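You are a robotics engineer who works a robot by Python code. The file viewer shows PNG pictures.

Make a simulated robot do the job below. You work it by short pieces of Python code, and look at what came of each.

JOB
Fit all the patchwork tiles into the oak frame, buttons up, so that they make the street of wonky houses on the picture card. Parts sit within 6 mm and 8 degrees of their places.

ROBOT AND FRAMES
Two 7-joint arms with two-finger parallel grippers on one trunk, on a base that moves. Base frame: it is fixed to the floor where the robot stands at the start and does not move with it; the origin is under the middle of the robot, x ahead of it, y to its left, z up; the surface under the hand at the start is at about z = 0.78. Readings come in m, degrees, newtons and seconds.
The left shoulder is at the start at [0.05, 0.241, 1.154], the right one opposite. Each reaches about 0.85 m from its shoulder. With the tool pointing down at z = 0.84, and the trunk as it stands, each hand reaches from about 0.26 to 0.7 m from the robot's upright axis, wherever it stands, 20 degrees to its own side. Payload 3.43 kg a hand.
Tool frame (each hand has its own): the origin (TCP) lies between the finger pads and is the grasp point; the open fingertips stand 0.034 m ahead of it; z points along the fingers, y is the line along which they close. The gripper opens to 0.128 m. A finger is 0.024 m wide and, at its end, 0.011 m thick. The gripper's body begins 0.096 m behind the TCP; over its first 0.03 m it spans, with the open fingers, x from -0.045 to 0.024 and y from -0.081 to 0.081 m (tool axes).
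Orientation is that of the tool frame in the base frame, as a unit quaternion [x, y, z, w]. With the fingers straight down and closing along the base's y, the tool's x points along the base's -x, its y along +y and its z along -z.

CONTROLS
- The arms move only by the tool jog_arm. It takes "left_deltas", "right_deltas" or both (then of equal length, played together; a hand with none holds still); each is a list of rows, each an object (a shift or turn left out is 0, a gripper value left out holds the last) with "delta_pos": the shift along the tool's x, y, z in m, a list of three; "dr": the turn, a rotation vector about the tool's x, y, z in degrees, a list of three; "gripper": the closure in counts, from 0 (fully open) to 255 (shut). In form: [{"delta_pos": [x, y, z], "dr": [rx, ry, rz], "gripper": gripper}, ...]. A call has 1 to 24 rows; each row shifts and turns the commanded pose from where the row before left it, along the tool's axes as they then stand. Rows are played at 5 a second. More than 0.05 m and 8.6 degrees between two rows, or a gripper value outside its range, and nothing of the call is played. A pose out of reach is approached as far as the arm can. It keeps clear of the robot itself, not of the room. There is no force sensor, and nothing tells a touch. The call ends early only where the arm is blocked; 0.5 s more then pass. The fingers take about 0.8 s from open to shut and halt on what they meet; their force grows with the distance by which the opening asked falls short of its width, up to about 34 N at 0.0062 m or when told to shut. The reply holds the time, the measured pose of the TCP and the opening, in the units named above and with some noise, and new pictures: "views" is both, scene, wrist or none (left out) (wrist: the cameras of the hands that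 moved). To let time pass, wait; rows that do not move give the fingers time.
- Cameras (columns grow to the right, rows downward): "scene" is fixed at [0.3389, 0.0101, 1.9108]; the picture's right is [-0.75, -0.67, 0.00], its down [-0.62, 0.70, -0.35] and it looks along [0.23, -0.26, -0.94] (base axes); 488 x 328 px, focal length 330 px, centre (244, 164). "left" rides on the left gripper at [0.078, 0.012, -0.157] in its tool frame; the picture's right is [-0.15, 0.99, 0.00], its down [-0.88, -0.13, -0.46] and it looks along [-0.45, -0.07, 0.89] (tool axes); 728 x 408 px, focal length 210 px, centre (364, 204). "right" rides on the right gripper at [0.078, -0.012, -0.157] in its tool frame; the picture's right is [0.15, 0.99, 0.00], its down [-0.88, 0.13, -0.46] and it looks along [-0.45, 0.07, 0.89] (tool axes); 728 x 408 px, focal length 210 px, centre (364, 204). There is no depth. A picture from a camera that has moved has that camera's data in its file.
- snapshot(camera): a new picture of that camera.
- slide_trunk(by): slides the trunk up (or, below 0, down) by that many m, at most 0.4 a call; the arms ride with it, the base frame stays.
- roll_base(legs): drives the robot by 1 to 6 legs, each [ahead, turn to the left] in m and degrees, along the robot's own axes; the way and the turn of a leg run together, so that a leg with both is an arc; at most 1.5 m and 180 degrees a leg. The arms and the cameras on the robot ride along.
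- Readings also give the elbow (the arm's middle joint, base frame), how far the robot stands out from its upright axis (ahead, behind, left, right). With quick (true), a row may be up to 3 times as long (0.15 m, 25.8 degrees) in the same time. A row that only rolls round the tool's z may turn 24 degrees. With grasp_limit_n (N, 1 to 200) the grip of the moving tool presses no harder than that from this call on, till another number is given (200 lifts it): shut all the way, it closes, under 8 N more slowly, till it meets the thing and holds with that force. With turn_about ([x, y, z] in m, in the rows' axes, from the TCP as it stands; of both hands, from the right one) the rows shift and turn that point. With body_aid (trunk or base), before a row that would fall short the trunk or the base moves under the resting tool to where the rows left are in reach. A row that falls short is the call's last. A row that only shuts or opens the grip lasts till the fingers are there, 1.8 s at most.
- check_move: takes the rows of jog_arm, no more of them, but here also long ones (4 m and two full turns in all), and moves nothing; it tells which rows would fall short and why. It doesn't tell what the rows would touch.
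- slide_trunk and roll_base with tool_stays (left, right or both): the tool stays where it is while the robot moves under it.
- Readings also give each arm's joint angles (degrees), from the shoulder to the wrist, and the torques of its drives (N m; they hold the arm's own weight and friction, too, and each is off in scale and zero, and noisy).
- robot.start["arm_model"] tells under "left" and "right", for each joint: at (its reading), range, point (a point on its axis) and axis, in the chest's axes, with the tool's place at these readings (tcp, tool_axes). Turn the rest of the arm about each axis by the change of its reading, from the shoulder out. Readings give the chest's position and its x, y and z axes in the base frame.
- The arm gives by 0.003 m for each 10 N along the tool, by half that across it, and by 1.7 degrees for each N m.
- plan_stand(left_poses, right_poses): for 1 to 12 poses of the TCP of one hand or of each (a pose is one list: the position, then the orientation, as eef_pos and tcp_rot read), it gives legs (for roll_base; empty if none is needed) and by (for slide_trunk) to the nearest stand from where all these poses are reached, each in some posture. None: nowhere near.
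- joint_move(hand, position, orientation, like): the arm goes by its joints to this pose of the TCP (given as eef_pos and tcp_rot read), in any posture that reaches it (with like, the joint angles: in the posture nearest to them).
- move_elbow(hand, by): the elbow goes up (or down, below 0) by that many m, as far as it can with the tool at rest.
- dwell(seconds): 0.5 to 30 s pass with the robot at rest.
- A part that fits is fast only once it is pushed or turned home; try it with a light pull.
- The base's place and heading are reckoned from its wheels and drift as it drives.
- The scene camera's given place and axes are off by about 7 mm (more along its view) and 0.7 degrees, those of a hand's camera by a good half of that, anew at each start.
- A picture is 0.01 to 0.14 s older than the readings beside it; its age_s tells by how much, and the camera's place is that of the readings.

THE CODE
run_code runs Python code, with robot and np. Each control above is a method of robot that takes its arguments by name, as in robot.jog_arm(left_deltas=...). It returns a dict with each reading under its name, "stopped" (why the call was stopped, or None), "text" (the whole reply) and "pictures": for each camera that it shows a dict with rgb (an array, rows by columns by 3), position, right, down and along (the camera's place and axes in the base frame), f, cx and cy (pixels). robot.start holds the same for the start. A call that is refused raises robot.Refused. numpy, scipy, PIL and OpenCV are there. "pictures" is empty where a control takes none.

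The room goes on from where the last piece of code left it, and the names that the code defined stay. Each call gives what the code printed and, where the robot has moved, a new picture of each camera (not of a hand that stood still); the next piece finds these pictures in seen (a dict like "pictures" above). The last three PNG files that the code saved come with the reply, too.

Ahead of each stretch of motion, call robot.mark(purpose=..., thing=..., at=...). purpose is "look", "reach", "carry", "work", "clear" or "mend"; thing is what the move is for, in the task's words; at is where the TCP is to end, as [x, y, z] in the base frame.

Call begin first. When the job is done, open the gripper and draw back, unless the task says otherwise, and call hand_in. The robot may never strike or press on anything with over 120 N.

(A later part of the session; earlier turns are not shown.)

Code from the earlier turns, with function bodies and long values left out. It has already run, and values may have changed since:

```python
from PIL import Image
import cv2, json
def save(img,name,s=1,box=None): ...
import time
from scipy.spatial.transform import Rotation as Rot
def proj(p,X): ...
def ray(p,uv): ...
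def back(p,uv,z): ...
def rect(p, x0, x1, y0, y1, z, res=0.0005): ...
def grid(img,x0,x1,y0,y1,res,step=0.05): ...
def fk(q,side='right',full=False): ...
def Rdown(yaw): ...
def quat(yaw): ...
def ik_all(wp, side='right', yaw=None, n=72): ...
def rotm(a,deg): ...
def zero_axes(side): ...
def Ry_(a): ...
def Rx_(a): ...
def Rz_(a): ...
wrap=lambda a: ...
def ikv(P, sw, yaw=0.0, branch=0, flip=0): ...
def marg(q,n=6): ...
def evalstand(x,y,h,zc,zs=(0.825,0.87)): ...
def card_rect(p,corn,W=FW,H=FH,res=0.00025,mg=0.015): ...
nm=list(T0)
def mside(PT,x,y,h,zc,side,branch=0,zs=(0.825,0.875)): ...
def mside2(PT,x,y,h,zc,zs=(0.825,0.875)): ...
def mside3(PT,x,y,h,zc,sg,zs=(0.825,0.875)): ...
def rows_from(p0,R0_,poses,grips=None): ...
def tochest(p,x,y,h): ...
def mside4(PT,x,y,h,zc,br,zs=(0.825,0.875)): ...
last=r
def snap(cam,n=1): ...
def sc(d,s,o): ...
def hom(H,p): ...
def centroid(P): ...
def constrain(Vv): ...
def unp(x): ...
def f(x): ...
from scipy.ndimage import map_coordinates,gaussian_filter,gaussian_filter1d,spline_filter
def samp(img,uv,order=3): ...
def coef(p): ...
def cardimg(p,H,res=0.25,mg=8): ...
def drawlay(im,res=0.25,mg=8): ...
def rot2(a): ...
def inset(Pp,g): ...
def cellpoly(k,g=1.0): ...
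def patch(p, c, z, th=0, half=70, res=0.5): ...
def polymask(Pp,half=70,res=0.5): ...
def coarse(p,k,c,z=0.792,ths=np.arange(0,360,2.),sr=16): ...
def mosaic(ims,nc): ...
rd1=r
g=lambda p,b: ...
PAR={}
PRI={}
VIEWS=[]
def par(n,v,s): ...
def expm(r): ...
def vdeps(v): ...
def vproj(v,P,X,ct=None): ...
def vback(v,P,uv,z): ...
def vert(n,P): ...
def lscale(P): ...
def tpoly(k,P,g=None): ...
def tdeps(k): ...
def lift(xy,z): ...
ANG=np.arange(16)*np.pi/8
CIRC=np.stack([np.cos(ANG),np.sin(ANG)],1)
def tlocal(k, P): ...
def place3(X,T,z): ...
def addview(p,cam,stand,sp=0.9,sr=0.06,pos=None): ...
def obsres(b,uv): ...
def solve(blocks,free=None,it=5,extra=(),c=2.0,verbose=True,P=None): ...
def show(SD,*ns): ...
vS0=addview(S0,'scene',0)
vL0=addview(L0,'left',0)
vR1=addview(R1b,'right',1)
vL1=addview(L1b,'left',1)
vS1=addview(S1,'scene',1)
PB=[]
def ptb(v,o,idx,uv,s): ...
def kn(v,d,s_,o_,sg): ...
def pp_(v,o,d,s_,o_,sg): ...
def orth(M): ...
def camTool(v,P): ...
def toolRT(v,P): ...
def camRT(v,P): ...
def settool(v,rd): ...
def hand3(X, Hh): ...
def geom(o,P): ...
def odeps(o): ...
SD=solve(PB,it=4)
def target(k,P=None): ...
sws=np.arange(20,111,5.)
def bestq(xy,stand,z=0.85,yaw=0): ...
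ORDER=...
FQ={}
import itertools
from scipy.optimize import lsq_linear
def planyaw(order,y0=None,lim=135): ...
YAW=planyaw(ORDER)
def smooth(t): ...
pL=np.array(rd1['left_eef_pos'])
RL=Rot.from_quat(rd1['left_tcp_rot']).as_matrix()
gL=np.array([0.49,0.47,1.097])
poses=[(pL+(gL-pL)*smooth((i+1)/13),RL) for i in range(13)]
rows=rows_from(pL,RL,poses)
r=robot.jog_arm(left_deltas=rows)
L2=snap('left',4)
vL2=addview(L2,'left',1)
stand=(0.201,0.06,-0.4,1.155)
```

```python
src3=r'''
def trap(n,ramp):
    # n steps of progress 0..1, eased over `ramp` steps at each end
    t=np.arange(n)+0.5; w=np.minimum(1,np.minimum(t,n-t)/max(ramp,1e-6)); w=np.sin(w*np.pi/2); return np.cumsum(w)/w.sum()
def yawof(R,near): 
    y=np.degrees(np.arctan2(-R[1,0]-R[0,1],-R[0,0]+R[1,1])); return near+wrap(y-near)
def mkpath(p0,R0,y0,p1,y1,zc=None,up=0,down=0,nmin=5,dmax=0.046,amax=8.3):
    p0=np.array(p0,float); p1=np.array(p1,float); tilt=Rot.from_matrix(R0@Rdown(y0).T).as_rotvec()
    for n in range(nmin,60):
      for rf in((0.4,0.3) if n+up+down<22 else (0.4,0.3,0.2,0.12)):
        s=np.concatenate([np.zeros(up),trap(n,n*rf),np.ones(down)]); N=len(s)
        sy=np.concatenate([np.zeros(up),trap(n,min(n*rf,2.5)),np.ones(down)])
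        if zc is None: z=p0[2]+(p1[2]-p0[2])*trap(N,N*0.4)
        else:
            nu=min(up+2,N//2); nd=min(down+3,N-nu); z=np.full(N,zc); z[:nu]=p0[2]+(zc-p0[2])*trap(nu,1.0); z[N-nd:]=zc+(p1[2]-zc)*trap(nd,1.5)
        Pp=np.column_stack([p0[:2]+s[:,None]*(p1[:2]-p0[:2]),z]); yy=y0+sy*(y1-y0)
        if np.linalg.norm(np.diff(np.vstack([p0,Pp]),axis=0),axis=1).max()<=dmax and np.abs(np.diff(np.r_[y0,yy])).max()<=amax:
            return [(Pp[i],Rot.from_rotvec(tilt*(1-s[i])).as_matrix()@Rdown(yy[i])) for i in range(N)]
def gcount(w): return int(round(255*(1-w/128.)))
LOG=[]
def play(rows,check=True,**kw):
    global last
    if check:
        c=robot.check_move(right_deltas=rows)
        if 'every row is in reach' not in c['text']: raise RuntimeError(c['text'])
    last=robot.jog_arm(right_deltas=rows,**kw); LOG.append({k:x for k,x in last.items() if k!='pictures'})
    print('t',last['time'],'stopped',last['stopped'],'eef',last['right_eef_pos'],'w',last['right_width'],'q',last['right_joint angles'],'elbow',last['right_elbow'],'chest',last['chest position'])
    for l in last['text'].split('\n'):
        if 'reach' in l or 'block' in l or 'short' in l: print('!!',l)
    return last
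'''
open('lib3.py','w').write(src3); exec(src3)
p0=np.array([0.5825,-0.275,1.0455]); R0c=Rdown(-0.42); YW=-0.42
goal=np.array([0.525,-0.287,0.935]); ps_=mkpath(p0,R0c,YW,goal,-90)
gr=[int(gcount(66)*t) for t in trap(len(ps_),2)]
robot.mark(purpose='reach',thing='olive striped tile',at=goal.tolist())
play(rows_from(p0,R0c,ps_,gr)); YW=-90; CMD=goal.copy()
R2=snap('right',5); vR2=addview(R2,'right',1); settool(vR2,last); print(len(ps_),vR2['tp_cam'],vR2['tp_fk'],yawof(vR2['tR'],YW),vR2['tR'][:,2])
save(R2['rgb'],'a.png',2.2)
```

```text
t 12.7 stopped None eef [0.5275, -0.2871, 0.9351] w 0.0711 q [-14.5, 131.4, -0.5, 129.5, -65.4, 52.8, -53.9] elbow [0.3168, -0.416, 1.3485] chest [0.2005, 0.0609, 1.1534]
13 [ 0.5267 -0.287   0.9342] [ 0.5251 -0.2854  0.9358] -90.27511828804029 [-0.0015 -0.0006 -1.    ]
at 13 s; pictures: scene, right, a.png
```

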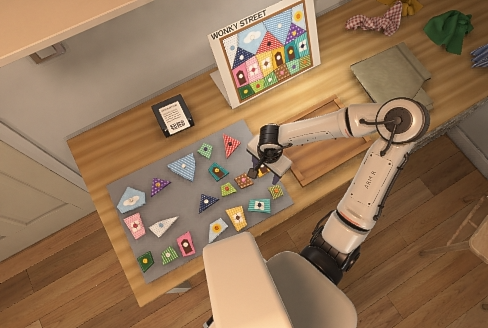

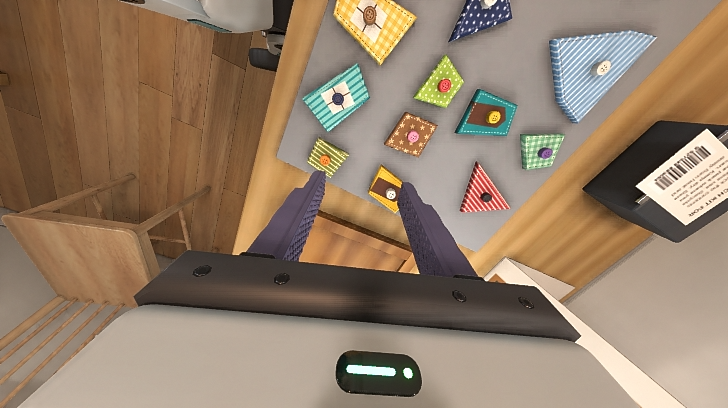

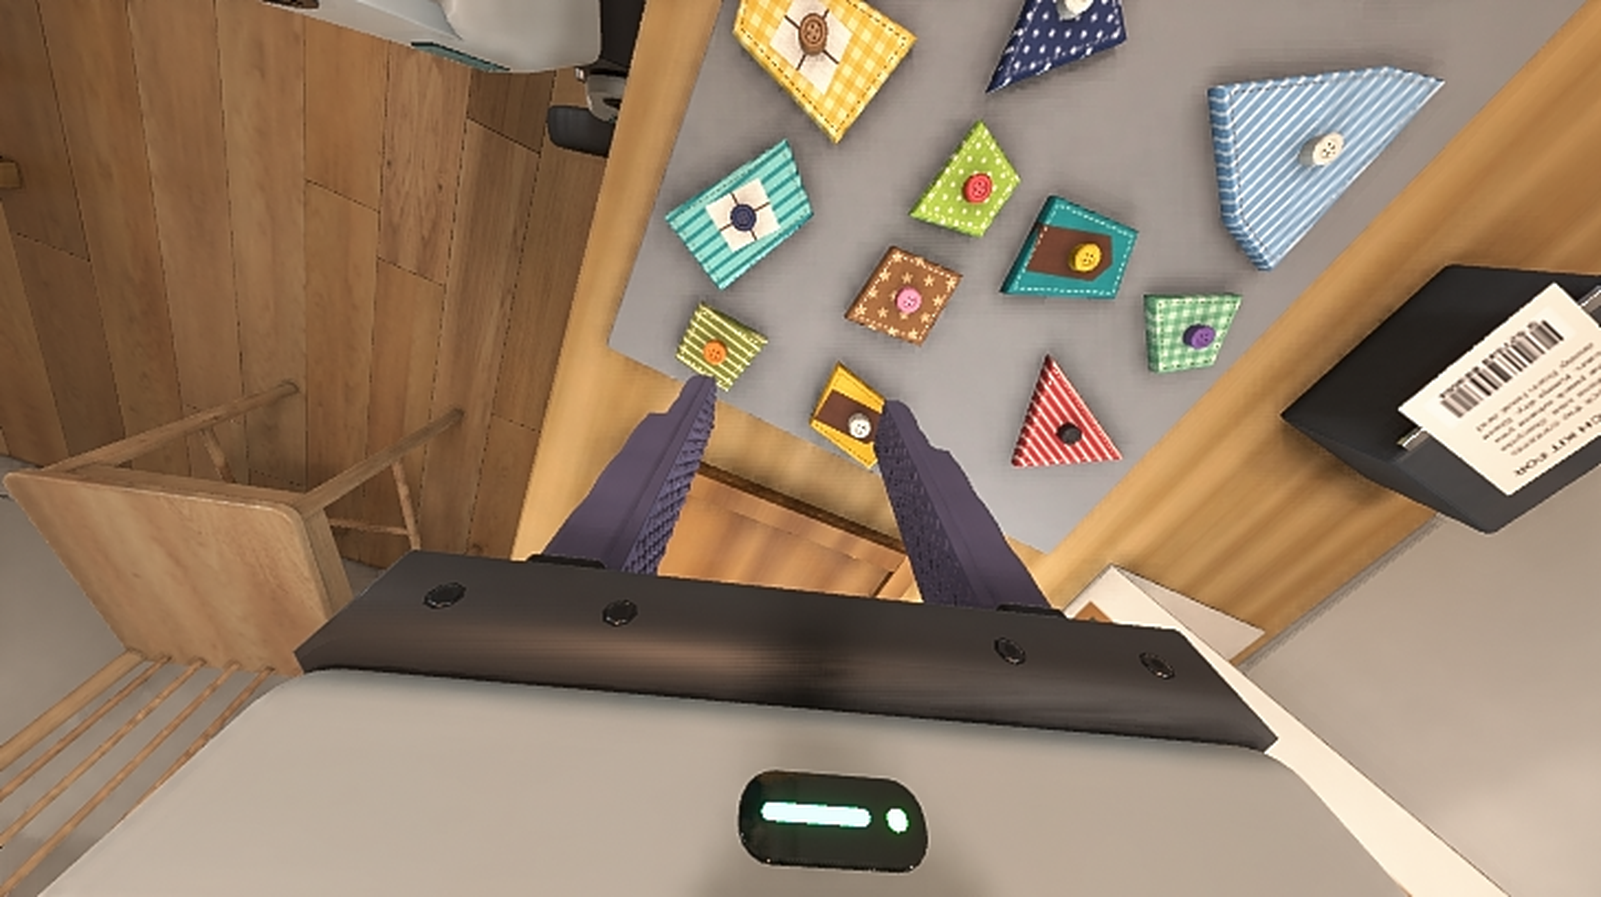

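```python
STATE={k:'T_'+k for k in nm}
def ctof(v,o,P): return camTool(v,P) if o[:2]=='H_' else camRT(v,P)
def overlay(v,objs,box,s,P=None,blocks=(),lines=True):
    P=PAR if P is None else P
    im=np.array(Image.fromarray(np.clip(v['rgb'],0,255).astype(np.uint8)).crop(box).resize((int((box[2]-box[0])*s),int((box[3]-box[1])*s)),Image.BICUBIC))
    f=lambda u:tuple(np.clip(np.round(((u-box[:2])*s-0.5)*16),-1e6,1e6).astype(int).tolist())
    def dl(a,b,c):
        n=max(2,int(np.linalg.norm(a-b)*s/9))
        if n<3000:
            for t in np.linspace(0,1,n): cv2.circle(im,f(a+(b-a)*t),13,c,-1,cv2.LINE_AA,4)
    for o in objs if lines else ():
        X=geom(o,P); ct=ctof(v,o,P)
        if ((X-ct[0])@ct[1][:,2]).min()<0.03: continue
        uv=vproj(v,P,X,ct)
        if o[1]=='_' and o[2:5]!='tip':
            n=(len(X)-2)//2
            for i in range(n):
                dl(uv[i],uv[(i+1)%n],(255,0,255))
                if np.cross(X[n+(i+1)%n]-X[n+i],X[i]-X[n+i])@(ct[0]-X[i])>0: dl(uv[n+i],uv[n+(i+1)%n],(0,255,255))
            ez=X[2*n]-X[2*n+1]; ez/=np.linalg.norm(ez); ex=X[1]-X[0]; ex/=np.linalg.norm(ex); ey=np.cross(ez,ex)
            for u in vproj(v,P,X[2*n]+(CIRC[:,:1]*ex+CIRC[:,1:]*ey)*P['tdim'][2]/1000,ct): cv2.circle(im,f(u),13,(0,255,0),-1,cv2.LINE_AA,4)
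        else:
            for j in range(0,len(X),4):
                for i in range(4): dl(uv[j+i],uv[j+(i+1)%4],[(255,0,255),(255,0,255),(0,255,255),(0,255,255)][j//4])
    for b in blocks:
        if b['v'] is v:
            for u in b['uv']: cv2.circle(im,f(u),30,(255,0,0),-1,cv2.LINE_AA,4)
    return im
save(overlay(vR2,list(STATE.values())+['mat','frame'],(290,0,540,220),6),'a.png')
save(overlay(vR2,[],(440,20,670,220),6),'b.png')
```

```text
at 13 s; pictures: a.png, b.png
```

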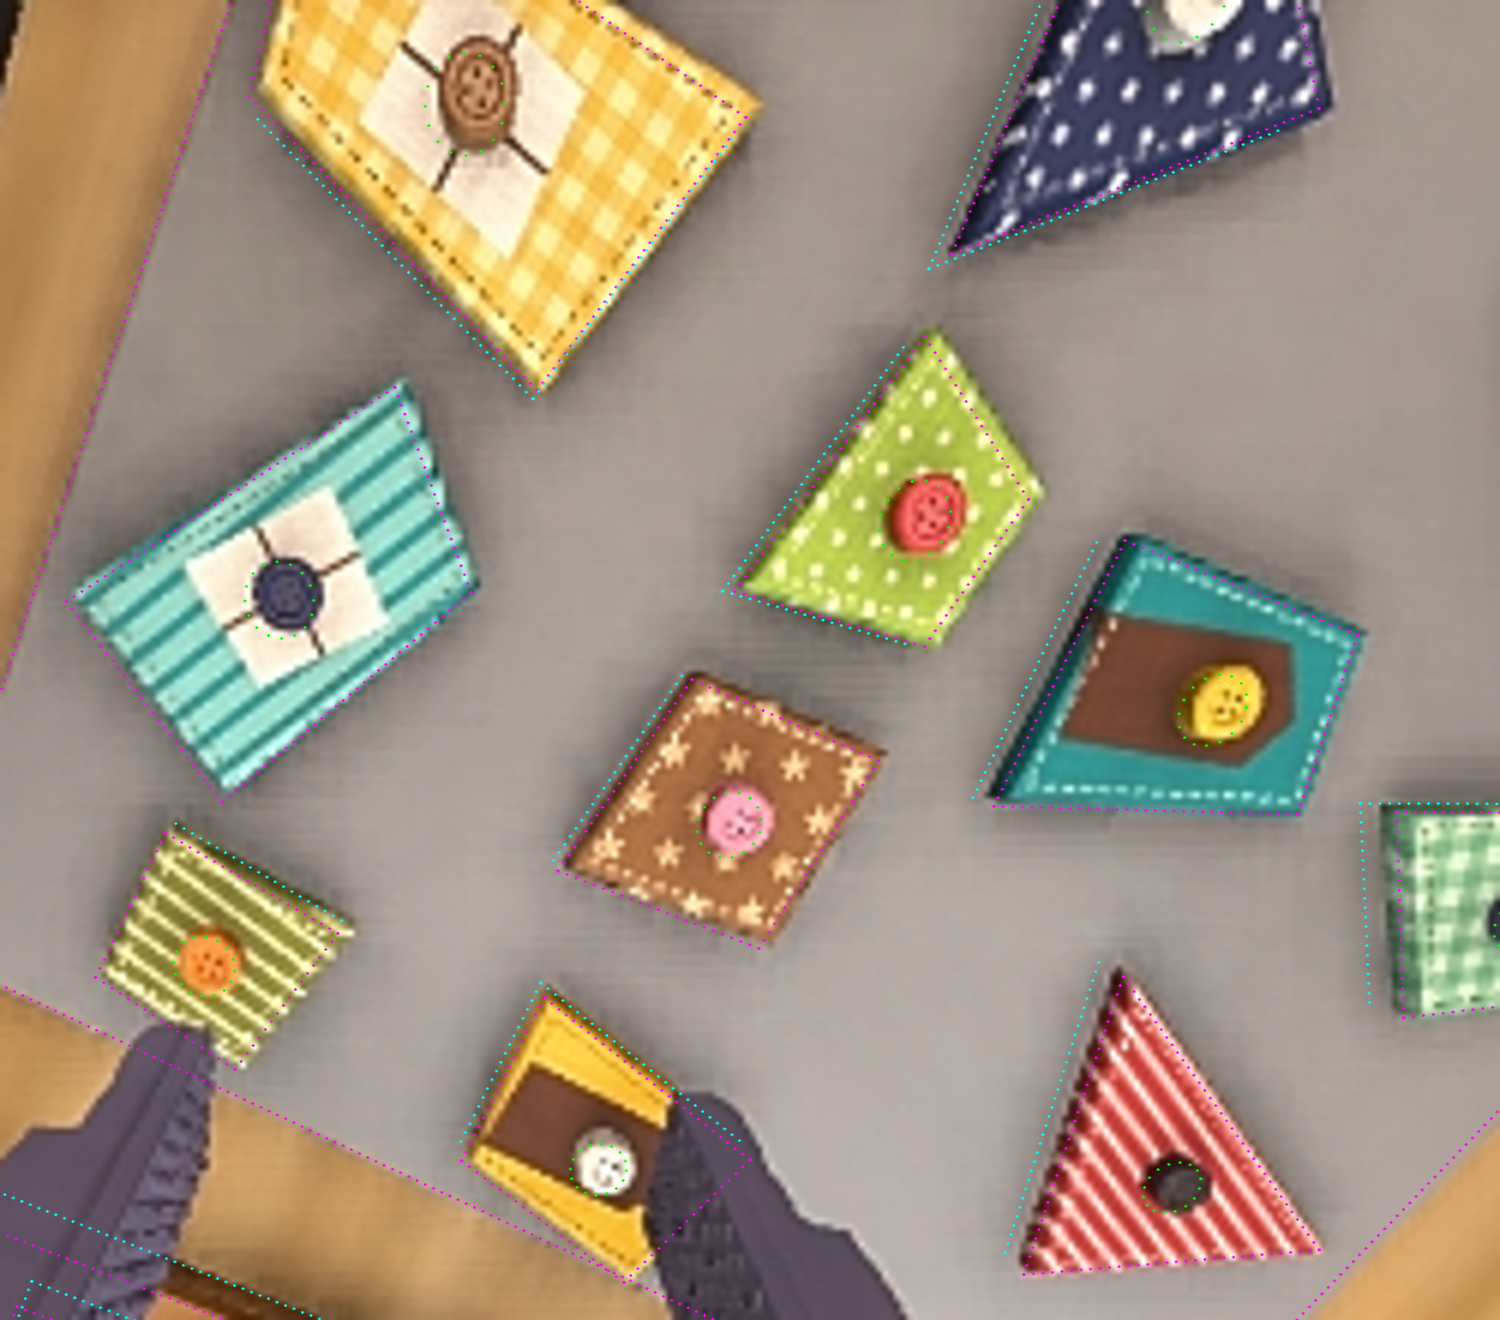

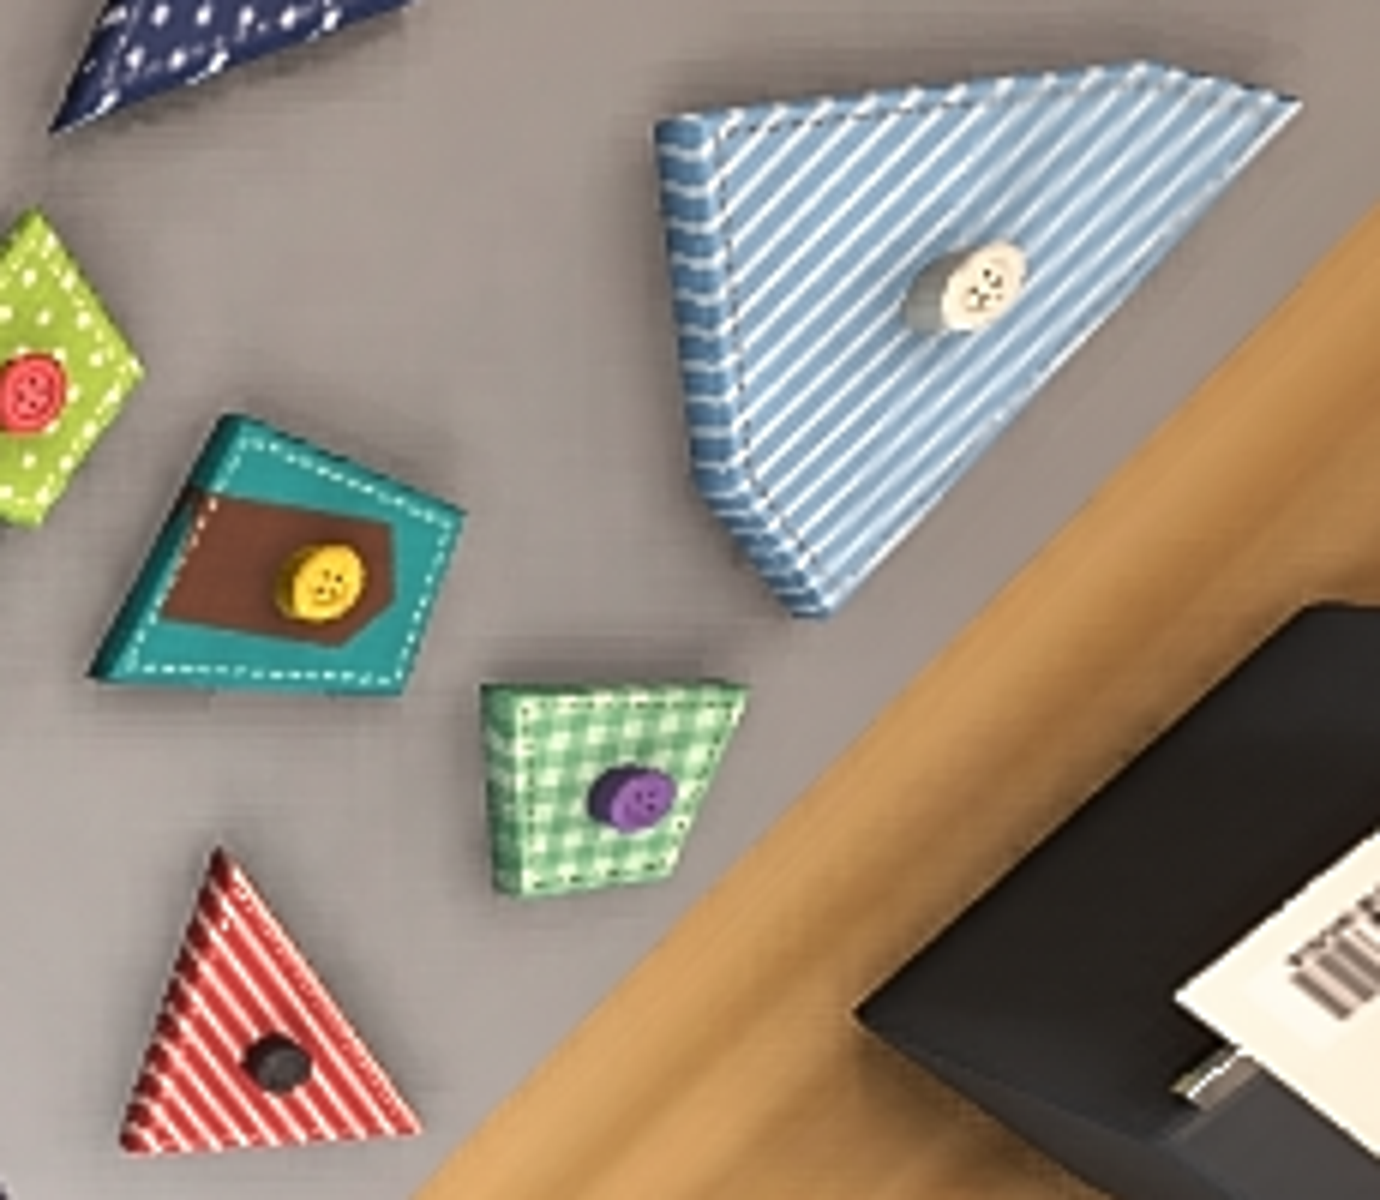

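```python
src4=r'''
def tlocal(k,P):
    Pp=tpoly(k,P); th,kh,kr,zb=P['tdim']
    return np.vstack([lift(Pp,th),lift(Pp,zb),[[0,0,th+kh],[0,0,th]]])
def vcoef(v):
    if 'coef' not in v: v['coef']=np.stack([spline_filter(v['rgb'][...,c].astype(np.float64),3) for c in range(3)],-1).astype(np.float32)
    return v['coef']
SS=2
def fillhull(m,uv,val=1,hull=True):
    q=np.round((np.clip(uv,-3000,3000)*SS-0.5)*4).astype(np.int32)
    cv2.fillPoly(m,[cv2.convexHull(q) if hull else q],int(val),cv2.LINE_8,2)
def gripmask(v,P):
    h,w=v['rgb'].shape[:2]; m=np.zeros((h*SS,w*SS),np.uint8)
    if v['cam']=='scene':
        for poly in v.get('occ',[]): fillhull(m,np.array(poly,float),1,False)
        return m
    ct=camTool(v,P); g=v['w']*500
    for sg in(-1,1):
        for sec in(((35,12.5,0.5,13),(5,13,0.5,14)),((12,13,0.5,21),(-20,14,0.5,25)),((-20,14,0.5,25),(-100,16,0.5,30))):
            X=np.array([[sx*hx,sg*(g+y),z] for z,hx,y0,y1 in sec for sx in(-1,1) for y in(y0,y1)])/1000
            fillhull(m,vproj(v,P,X,ct))
    body=np.array([(184,247),(540,280),(585,340),(690,408),(10,408),(120,308),(130,296)],float)
    if g>55: body=np.array([(170,242),(555,282),(585,340),(690,408),(10,408),(116,290),(145,260)],float)
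    if v['cam']=='left': body[:,0]=728-body[:,0]; body[:,1]-=4
    fillhull(m,body,1,False)
    for poly in v.get('occ',[]): fillhull(m,np.array(poly,float),1,False)
    return m
def infront(X,ct): return ((X-ct[0])@ct[1][:,2]).min()>0.04
def knobring(X,P,r=None,ang=ANG):
    n=(len(X)-2)//2; ez=X[2*n]-X[2*n+1]; ez/=np.linalg.norm(ez); ex=X[1]-X[0]; ex/=np.linalg.norm(ex); ey=np.cross(ez,ex)
    return (np.cos(ang)[:,None]*ex+np.sin(ang)[:,None]*ey)*(P['tdim'][2] if r is None else r)/1000
def lookup(m,uv):
    j=np.floor(uv*SS).astype(int); ok=(j[...,0]>=3)&(j[...,1]>=3)&(j[...,0]<m.shape[1]-3)&(j[...,1]<m.shape[0]-3)
    return np.where(ok,m[np.clip(j[...,1],0,m.shape[0]-1),np.clip(j[...,0],0,m.shape[1]-1)],255)
def dil(m,px): return cv2.dilate(m,cv2.getStructuringElement(cv2.MORPH_ELLIPSE,(int(2*px*SS)+1,)*2))
def edgefind(v,a,b,nrm_sign,okfn,rng=2.5,chunk=12,mode='outer',end=2.5,ming=4,frac=0.45):
    L=np.linalg.norm(b-a)
    if L<2*end+4 or L>3000: return []
    e=(b-a)/L; nr=np.array([e[1],-e[0]])*nrm_sign; ts=np.arange(end,L-end,0.6); pts=a+ts[:,None]*e; ok=okfn(pts,nr)
    out=[]; idx=np.nonzero(ok)[0]
    if len(idx)<7: return out
    ss=np.arange(-rng-0.75,rng+0.76,0.125)
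    for run in np.split(idx,np.nonzero(np.diff(idx)>1)[0]+1):
        if len(run)<7: continue
        prof=samp(vcoef(v),pts[run][:,None,:]+ss[None,:,None]*nr); gr=(prof[:,6:]-prof[:,:-6])/0.75; s2=ss[3:-3]
        for ch in np.array_split(np.arange(len(run)),max(1,int(round(len(run)*0.6/chunk)))):
            if mode in('outer','near'): G=np.linalg.norm(gr[ch],axis=-1).mean(0)
            elif mode=='mean': G=np.linalg.norm(gr[ch].mean(0),axis=-1)
            elif mode=='dark': G=-gr[ch].sum(-1).mean(0)/1.7
            elif mode=='light': G=gr[ch].sum(-1).mean(0)/1.7
            pk=[i for i in range(1,len(G)-1) if G[i]>=G[i-1] and G[i]>G[i+1] and G[i]>ming]
            if not pk: continue
            gm=max(G[i] for i in pk); pk=[i for i in pk if G[i]>=frac*gm]
            i=pk[-1] if mode=='outer' else min(pk,key=lambda i:abs(s2[i]))
            s=s2[i]+0.125*0.5*(G[i-1]-G[i+1])/(G[i-1]-2*G[i]+G[i+1])
            out.append((pts[run[ch]].mean(0)+s*nr,G[i],len(ch)*0.6))
    return out
SIG=dict(right=0.2,left=0.35,scene=0.3)
def mkblock(v,o,obs):
    return dict(v=v,o=o,kind='ln',ia=np.array([x[0] for x in obs]),ib=np.array([x[1] for x in obs]),uv=np.array([x[2] for x in obs]),s=np.array([x[3] for x in obs]))
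def measure_mat(v,P,rng=2.5):
    st_=v['state']; gm=dil(gripmask(v,P),2.0); ids=np.zeros_like(gm); G={}; ct0=camRT(v,P); kb=np.zeros_like(gm)
    for i,(k,o) in enumerate(st_.items()):
        if o is None or o[0]=='F': continue
        if o[0]=='H' and v['cam']!='right': continue
        X=geom(o,P); ct=ctof(v,o,P)
        if not infront(X,ct): continue
        uv=vproj(v,P,X,ct); n=(len(X)-2)//2; rg=knobring(X,P); ku=vproj(v,P,np.vstack([X[2*n]+rg,X[2*n+1]+rg]),ct)
        if o[0]=='H' and not v.get('onmat'): fillhull(gm,uv[:2*n]); gm=dil(gm,1.5); continue
        G[k]=(i+1,o,X,uv,ct); fillhull(ids,uv[:2*n],i+1); fillhull(kb,ku)
    bad=gm|dil(kb,1.5); out=[]
    Xm=geom('mat',P); mm=np.zeros_like(gm); tm=[Xm[i]*(1-t)+Xm[(i+1)%4]*t for i in range(4) for t in np.linspace(0,1,30)]
    tm=np.array([x for x in tm if (x-ct0[0])@ct0[1][:,2]>0.03])
    if len(tm)>3: fillhull(mm,vproj(v,P,tm,ct0))
    for k,(i_,o,X,uv,ct) in G.items():
        n=(len(X)-2)//2; obs=[]; cen=uv[:n].mean(0)
        def okfn(p,nr): 
            q=lookup(ids,p+3*nr); return (lookup(bad,p)==0)&((q==0)|(q==i_))&(lookup(mm,p+2.5*nr)==1)
        for i in range(n):
            j=(i+1)%n; nw=np.cross(X[n+j]-X[n+i],X[i]-X[n+i]); vis=nw@(ct[0]-X[i])>0
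            ia,ib=(n+i,n+j) if vis else (i,j); e=uv[ib]-uv[ia]; sg=np.sign(np.array([e[1],-e[0]])@(uv[ia]-cen))
            wall=abs((e[0]*(uv[i]-uv[n+i])[1]-e[1]*(uv[i]-uv[n+i])[0]))/np.linalg.norm(e)
            for p,g,l in edgefind(v,uv[ia],uv[ib],sg,okfn,rng):
                obs.append((ia,ib,p,SIG[v['cam']]*np.sqrt(max(1,8/l))*(1.5 if vis and wall<2.5 else 1)*(1.5 if g<12 else 1)))
        if obs: out.append(mkblock(v,o,obs))
    obs=[]; anyt=dil((ids>0).astype(np.uint8),3)|bad
    for i in range(4):
        a,b=Xm[i],Xm[(i+1)%4]; ts=[t for t in np.linspace(0,1,41) if ((a+(b-a)*t)-ct0[0])@ct0[1][:,2]>0.08]
        if len(ts)<2: continue
        ua,ub=vproj(v,P,[a+(b-a)*ts[0],a+(b-a)*ts[-1]],ct0)
        if not infront(np.array([a,b]),ct0): continue
        for p,g,l in edgefind(v,ua,ub,1,lambda p,nr:lookup(anyt,p)==0,rng,chunk=50,mode='mean',frac=0.7,ming=6): obs.append((i,(i+1)%4,p,SIG[v['cam']]*2.5))
    if obs: out.append(mkblock(v,'mat',obs))
    return out
'''
open('lib4.py','w').write(src4); exec(src4)
par('tdim',[11,10,7,0.8],[4,5,0.01,0.7])
for v in VIEWS: v['state']=dict(STATE)
vS0['occ']=[[(165,236),(200,232),(212,228),(228,226),(240,245),(240,328),(145,328)],[(290,190),(310,150),(325,120),(488,120),(488,328),(280,328)]]
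vS1['occ']=[[(60,190),(125,195),(165,190),(165,220),(140,258),(60,328),(0,328)],[(200,245),(250,228),(330,180),(270,150),(245,172),(222,172),(222,130),(235,85),(440,85),(440,328),(200,328)]]
vL0['occ']=[[(0,158),(95,144),(110,172),(0,203)]]; vL1['occ']=vL0['occ']
pp_(vR2,'H_tip71.1',{0:(211,1035),1:(208,1165),2:(676,1098),3:(643,1222)},6,(290,0),0.5)
kn(vR2,dict(yelwin=(478,82),tealwin=(288,594),olive=(208,965),brown=(738,823),lime=(932,511),tealdoor=(1229,703),yeldoor=(606,1170),red=(1180,1191)),6,(290,0),0.3)
kn(vR2,dict(bstripe=(985,286),mint=(639,800)),6,(440,20),0.3)
KB=[b for b in PB if not(b['o'][:2]=='T_' and len(b['ia'])>1)]
SD=solve(PB,it=3)
for rng in(3,2,1.5):
    t=time.time(); EB={v['id']:measure_mat(v,PAR,rng) for v in VIEWS if v is not vL2}; t1=time.time()
    SD=solve(KB+sum(EB.values(),[]),it=3); print(t1-t,time.time()-t1)
show(SD,'m_right','m_left','tip','zmat','tdim','LS','gap','fsz','fz','fT','v%d'%vR2['id'],'v%d'%vR1['id'])
for i,bs in EB.items(): r_=np.concatenate([b['r']*b['s'] for b in bs if b['o']!='mat']); print(i,VIEWS[i]['cam'],len(r_),np.median(r_).round(3),(1.48*np.median(np.abs(r_))).round(3))
im=overlay(vR2,list(STATE.values())+['mat','frame'],(270,0,670,290),4,blocks=EB[vR2['id']]); m=cv2.resize(gripmask(vR2,PAR)[:580,540:1340],im.shape[1::-1],interpolation=0); im[m>0]=im[m>0]*0.6+[0,60,0]; save(im,'a.png')
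```

```text
rms 0.599 n 386 N 244 last step 0.2577
rms 0.833 n 911 N 244 last step 0.532
0.9260876178741455 1.1109325885772705
rms 0.809 n 906 N 244 last step 0.1206
0.5142202377319336 0.9115524291992188
rms 0.784 n 902 N 244 last step 0.0719
0.47343993186950684 0.9199085235595703
m_right [-0.06   0.566  1.639  0.28   0.268  0.306] +- [0.568 0.306 1.272 0.071 0.071 0.084]
m_left [-3.703  0.282  4.408 -0.368 -0.077  0.086] +- [0.613 0.442 1.273 0.097 0.099 0.088]
tip [11.526 33.964  1.299] +- [0.145 0.492 0.386]
zmat [787.391] +- [1.672]
tdim [10.74   8.005  7.     1.458] +- [0.446 0.24  0.01  0.43 ]
LS [278.099 208.361] +- [2.013 1.274]
gap [0.679] +- [0.163]
fsz [280.751 208.723  19.745] +- [1.183 0.944 0.294]
fz [799.877 785.    780.   ] +- [1.884 8.    8.   ]
fT [ 487.027 -559.516 -107.223] +- [0.93  1.382 0.121]
v7 [-0.959 -0.159 -0.072  0.005 -0.001  0.08 ] +- [0.638 0.662 0.559 0.056 0.053 0.043]
v3 [ 1.402  0.039 -0.486  0.032 -0.016 -0.083] +- [0.616 0.669 0.499 0.047 0.055 0.043]
0 scene 69 0.05 0.273
1 right 33 0.016 0.161
2 left 61 -0.113 0.461
3 right 120 0.007 0.253
4 left 120 0.003 0.269
5 scene 60 0.037 0.304
7 right 127 -0.012 0.174
at 13 s; pictures: a.png
```

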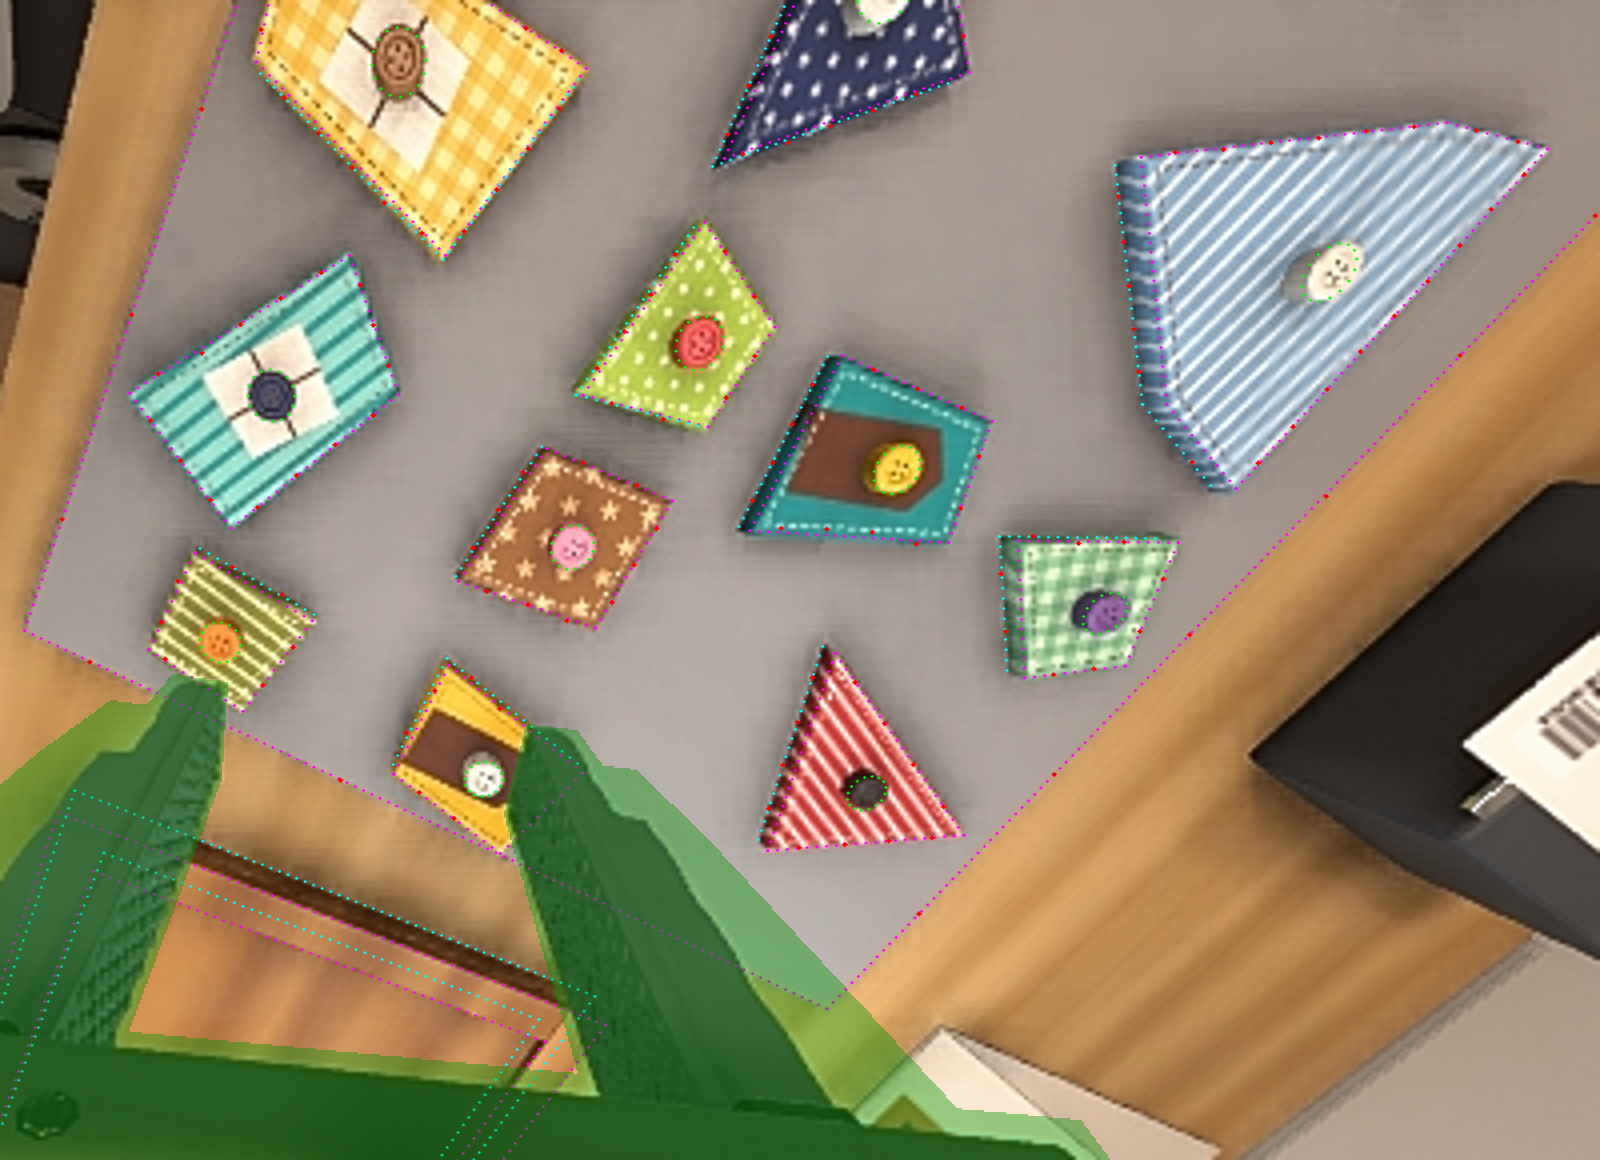

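```python
def toolnow(v,P=None):
    t,R=toolRT(v,PAR if P is None else P); return t,R
pc,Rc=toolnow(vR2); print(pc,yawof(Rc,YW),Rc[:,2])
k='olive'; goal=np.array([*PAR['T_'+k][:2]/1000,0.855])
ps_=mkpath(pc,Rc,yawof(Rc,YW),goal,-180,down=1)
gr=[int(123+(200-123)*t) for t in trap(len(ps_)-3,2)]+[200]*3
robot.mark(purpose='reach',thing='olive striped tile',at=goal.tolist())
play(rows_from(pc,Rc,ps_,gr)); YW=-180
def grab(n=4,**kw):
    p=snap('right',n); v=addview(p,'right',STAND,sp=0.6,sr=0.06); settool(v,last); v['state']=dict(STATE); v.update(kw); return v
STAND=1
v=grab(); v['goal']=goal; print(len(ps_),goal,v['tp_cam'],v['tp_eef'],v['tp_fk'],yawof(v['tR'],YW),v['tR'][:,2])
save(overlay(v,list(STATE.values())+['mat','frame'],(0,0,728,290),2.2),'a.png')
save(overlay(v,[],(290,110,440,230),9),'b.png')
```

```text
[ 0.5261 -0.2872  0.9346] -90.19498877911988 [-0.0015 -0.0005 -1.    ]
t 16.4 stopped None eef [0.4745, -0.2911, 0.8556] w 0.0275 q [-23.3, 132.2, -12.2, 137.8, -88.4, 35.5, 51.0] elbow [0.3482, -0.4162, 1.3324] chest [0.2005, 0.0608, 1.1539]
14 [ 0.4747 -0.2927  0.855 ] [ 0.4734 -0.293   0.855 ] [ 0.4745 -0.2911  0.8556] [ 0.4732 -0.2915  0.855 ] -179.89728007673364 [ 0.0043 -0.0008 -1.    ]
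at 16 s; pictures: scene, right, a.png, b.png
```

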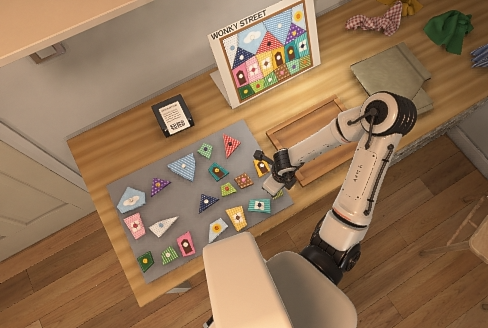

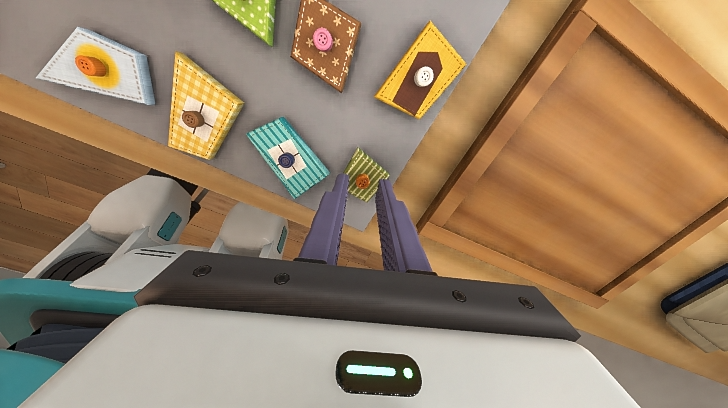

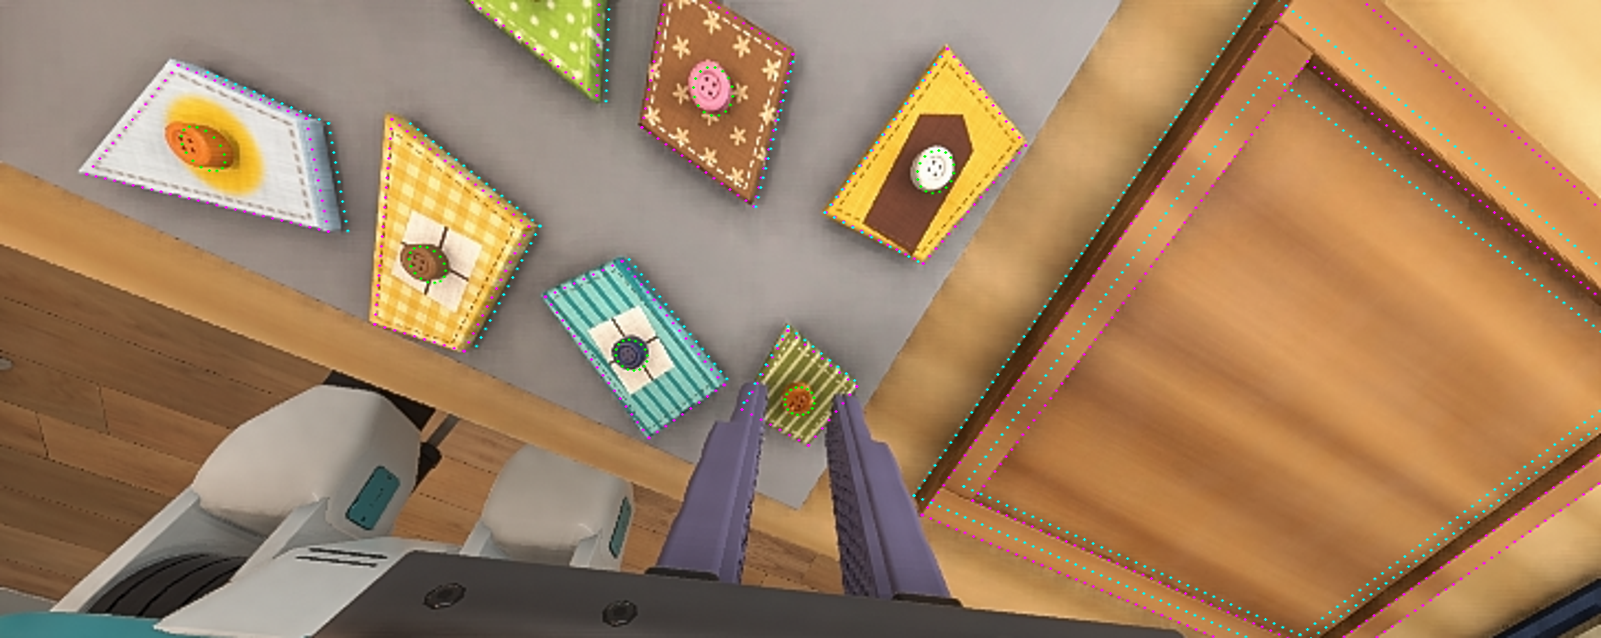

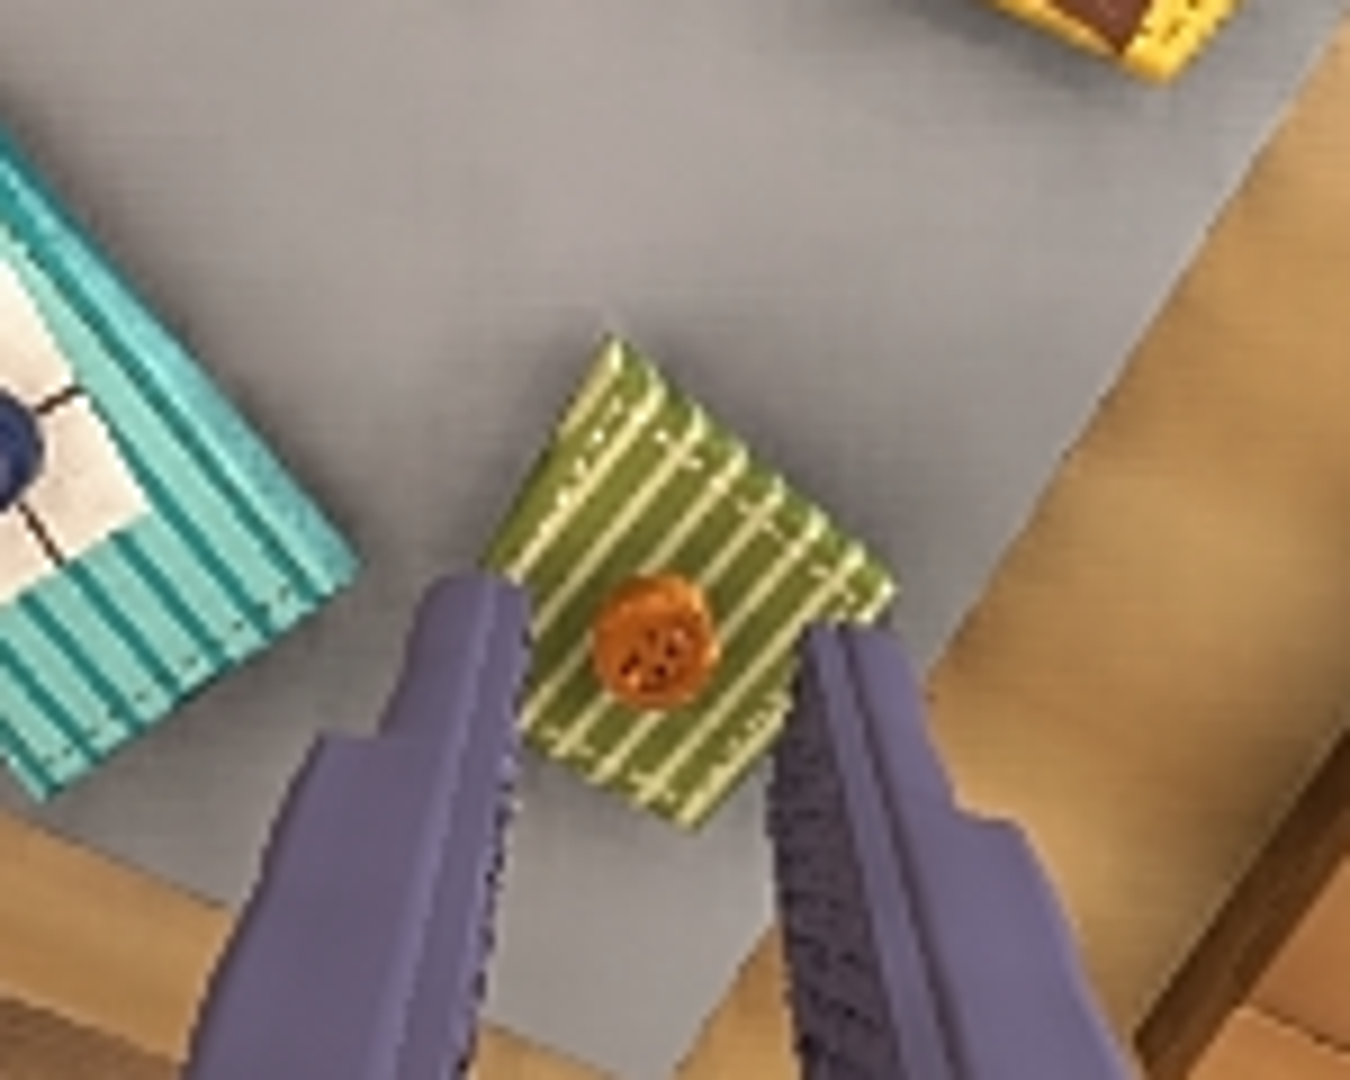

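```python
src5=r'''
def tilemask(v,P,shape,kinds='TFH'):
    m=np.zeros(shape,np.uint8)
    for k,o in v['state'].items():
        if o is None or o[0] not in kinds or (o[0]=='H' and v['cam']!='right'): continue
        X=geom(o,P); ct=ctof(v,o,P)
        if not infront(X,ct): continue
        n=(len(X)-2)//2; rg=knobring(X,P); fillhull(m,vproj(v,P,X[:2*n],ct)); fillhull(m,vproj(v,P,np.vstack([X[2*n]+rg,X[2*n+1]+rg]),ct))
    return m
def measure_frame(v,P,rng=2.0):
    ct=camRT(v,P); X=geom('frame',P); gm=dil(gripmask(v,P),2.5); bad=gm|dil(tilemask(v,P,gm.shape),2.5); obs=[]
    cen=X[:4].mean(0)
    for i in range(4):
        j=(i+1)%4; e=X[j]-X[i]; outw=np.array([e[1],-e[0],0]); outw/=np.linalg.norm(outw)
        for base,low,vis,sgn in((0,8,outw@(ct[0]-X[i])<0,-1),(4,12,outw@(ct[0]-X[4+i])>0,1)):
            for b0 in((base,low) if vis else (base,)):
                a,b=X[b0+i],X[b0+j]; a,b=a+(b-a)*0.05,b+(a-b)*0.05
                if not infront(np.array([X[b0+i],X[b0+j]]),ct): continue
                ua,ub=vproj(v,P,[a,b],ct); m=(a+b)/2; um,uw,uo=vproj(v,P,[m,m+(X[low+i]-X[base+i])*(1 if b0==base else -1),m+outw*sgn*0.002],ct)
                ee=(ub-ua)/np.linalg.norm(ub-ua); nr=np.array([ee[1],-ee[0]]); wall=abs((uw-um)@nr)
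                if vis and wall<2.6: continue
                sg=np.sign(nr@(uo-um))
                for p,g,l in edgefind(v,ua,ub,sg,lambda p,nr:lookup(bad,p)==0,rng,chunk=40,mode='mean',frac=0.75,ming=5):
                    if l>10: obs.append((b0+i,b0+j,p,SIG[v['cam']]*(1.5 if g>14 else 2.5)))
    return [mkblock(v,'frame',obs)] if obs else []
'''
open('lib5.py','w').write(src5); exec(src5)
vH1=v
PAR['fz'][1:]=[791,786.5]; PRI['fz'][0][1:]=[791,786.5]
KB=[b for b in KB if not(b['o']=='H_tip71.1')]
pp_(vH1,'H_tip27.5',{0:(530,590),2:(808,626),3:(768,795)},9,(290,110),0.5); KB.append(PB[-1])
kn(vH1,dict(sun=(188,143),yelwin=(420,264),tealwin=(628,354),brown=(708,85),yeldoor=(934,170),olive=(798,402)),2.2,(0,0),0.6); KB+=PB[-6:]
SD=solve(KB+sum(EB.values(),[]),it=2)
for rng in(3,2,1.5):
    EB={v['id']:measure_mat(v,PAR,rng)+(measure_frame(v,PAR,rng) if v['cam']=='right' else []) for v in VIEWS if v is not vL2}
    SD=solve(KB+sum(EB.values(),[]),it=3)
show(SD,'m_right','tip','zmat','tdim','LS','gap','fsz','fz','fT','v%d'%vR2['id'],'v%d'%vR1['id'],'v%d'%vH1['id'])
def stats(EB):
    for i,bs in EB.items():
        s_=''
        for nm_,sel in(('T',lambda o:o[:2]=='T_'),('F',lambda o:o[:2]=='F_'),('H',lambda o:o[:2]=='H_'),('frame',lambda o:o=='frame')):
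            r_=[b['r']*b['s'] for b in bs if sel(b['o']) and 'r' in b]
            if r_: r_=np.concatenate(r_); s_+='  %s n%d med %.2f mad %.2f'%(nm_,len(r_),np.median(r_),1.48*np.median(np.abs(r_)))
        print(i,VIEWS[i]['cam'],s_)
stats(EB)
save(overlay(vH1,list(STATE.values())+['frame'],(400,0,728,320),4.5,blocks=EB[vH1['id']]),'a.png')
save(overlay(vH1,[],(560,0,728,140),9),'b.png')
```

```text
rms 0.79 n 912 N 250 last step 0.5112
rms 0.856 n 1134 N 250 last step 0.9734
rms 0.83 n 1146 N 250 last step 1.1231
rms 0.782 n 1148 N 250 last step 0.619
m_right [-0.197  0.613  2.48   0.208  0.287  0.302] +- [0.367 0.237 0.896 0.048 0.055 0.082]
tip [11.48  33.926  0.998] +- [0.14  0.49  0.253]
zmat [788.288] +- [1.18]
tdim [10.405  8.672  7.     1.786] +- [0.362 0.211 0.01  0.36 ]
LS [275.367 207.559] +- [1.841 1.166]
gap [0.417] +- [0.15]
fsz [280.505 210.123  19.554] +- [0.723 0.536 0.099]
fz [799.526 792.258 781.184] +- [1.175 1.191 1.222]
fT [ 487.831 -559.003 -107.308] +- [0.684 0.903 0.099]
v7 [-0.774  0.515  0.739  0.023  0.012  0.086] +- [0.447 0.484 0.406 0.052 0.048 0.038]
v3 [ 1.257  0.146 -0.077  0.041  0.017 -0.08 ] +- [0.572 0.496 0.413 0.042 0.052 0.036]
v8 [-0.026 -0.138 -0.676  0.013  0.073  0.001] +- [0.493 0.448 0.432 0.047 0.052 0.036]
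0 scene   T n70 med 0.03 mad 0.23
1 right   T n33 med 0.04 mad 0.17  frame n29 med 0.08 mad 0.21
2 left   T n61 med -0.11 mad 0.41
3 right   T n122 med -0.02 mad 0.25  frame n21 med 0.05 mad 0.12
4 left   T n122 med 0.01 mad 0.29
5 scene   T n62 med 0.01 mad 0.29
7 right   T n127 med -0.02 mad 0.17  frame n6 med -0.03 mad 0.06
8 right   T n115 med 0.03 mad 0.20  frame n45 med -0.01 mad 0.09
at 16 s; pictures: a.png, b.png
```

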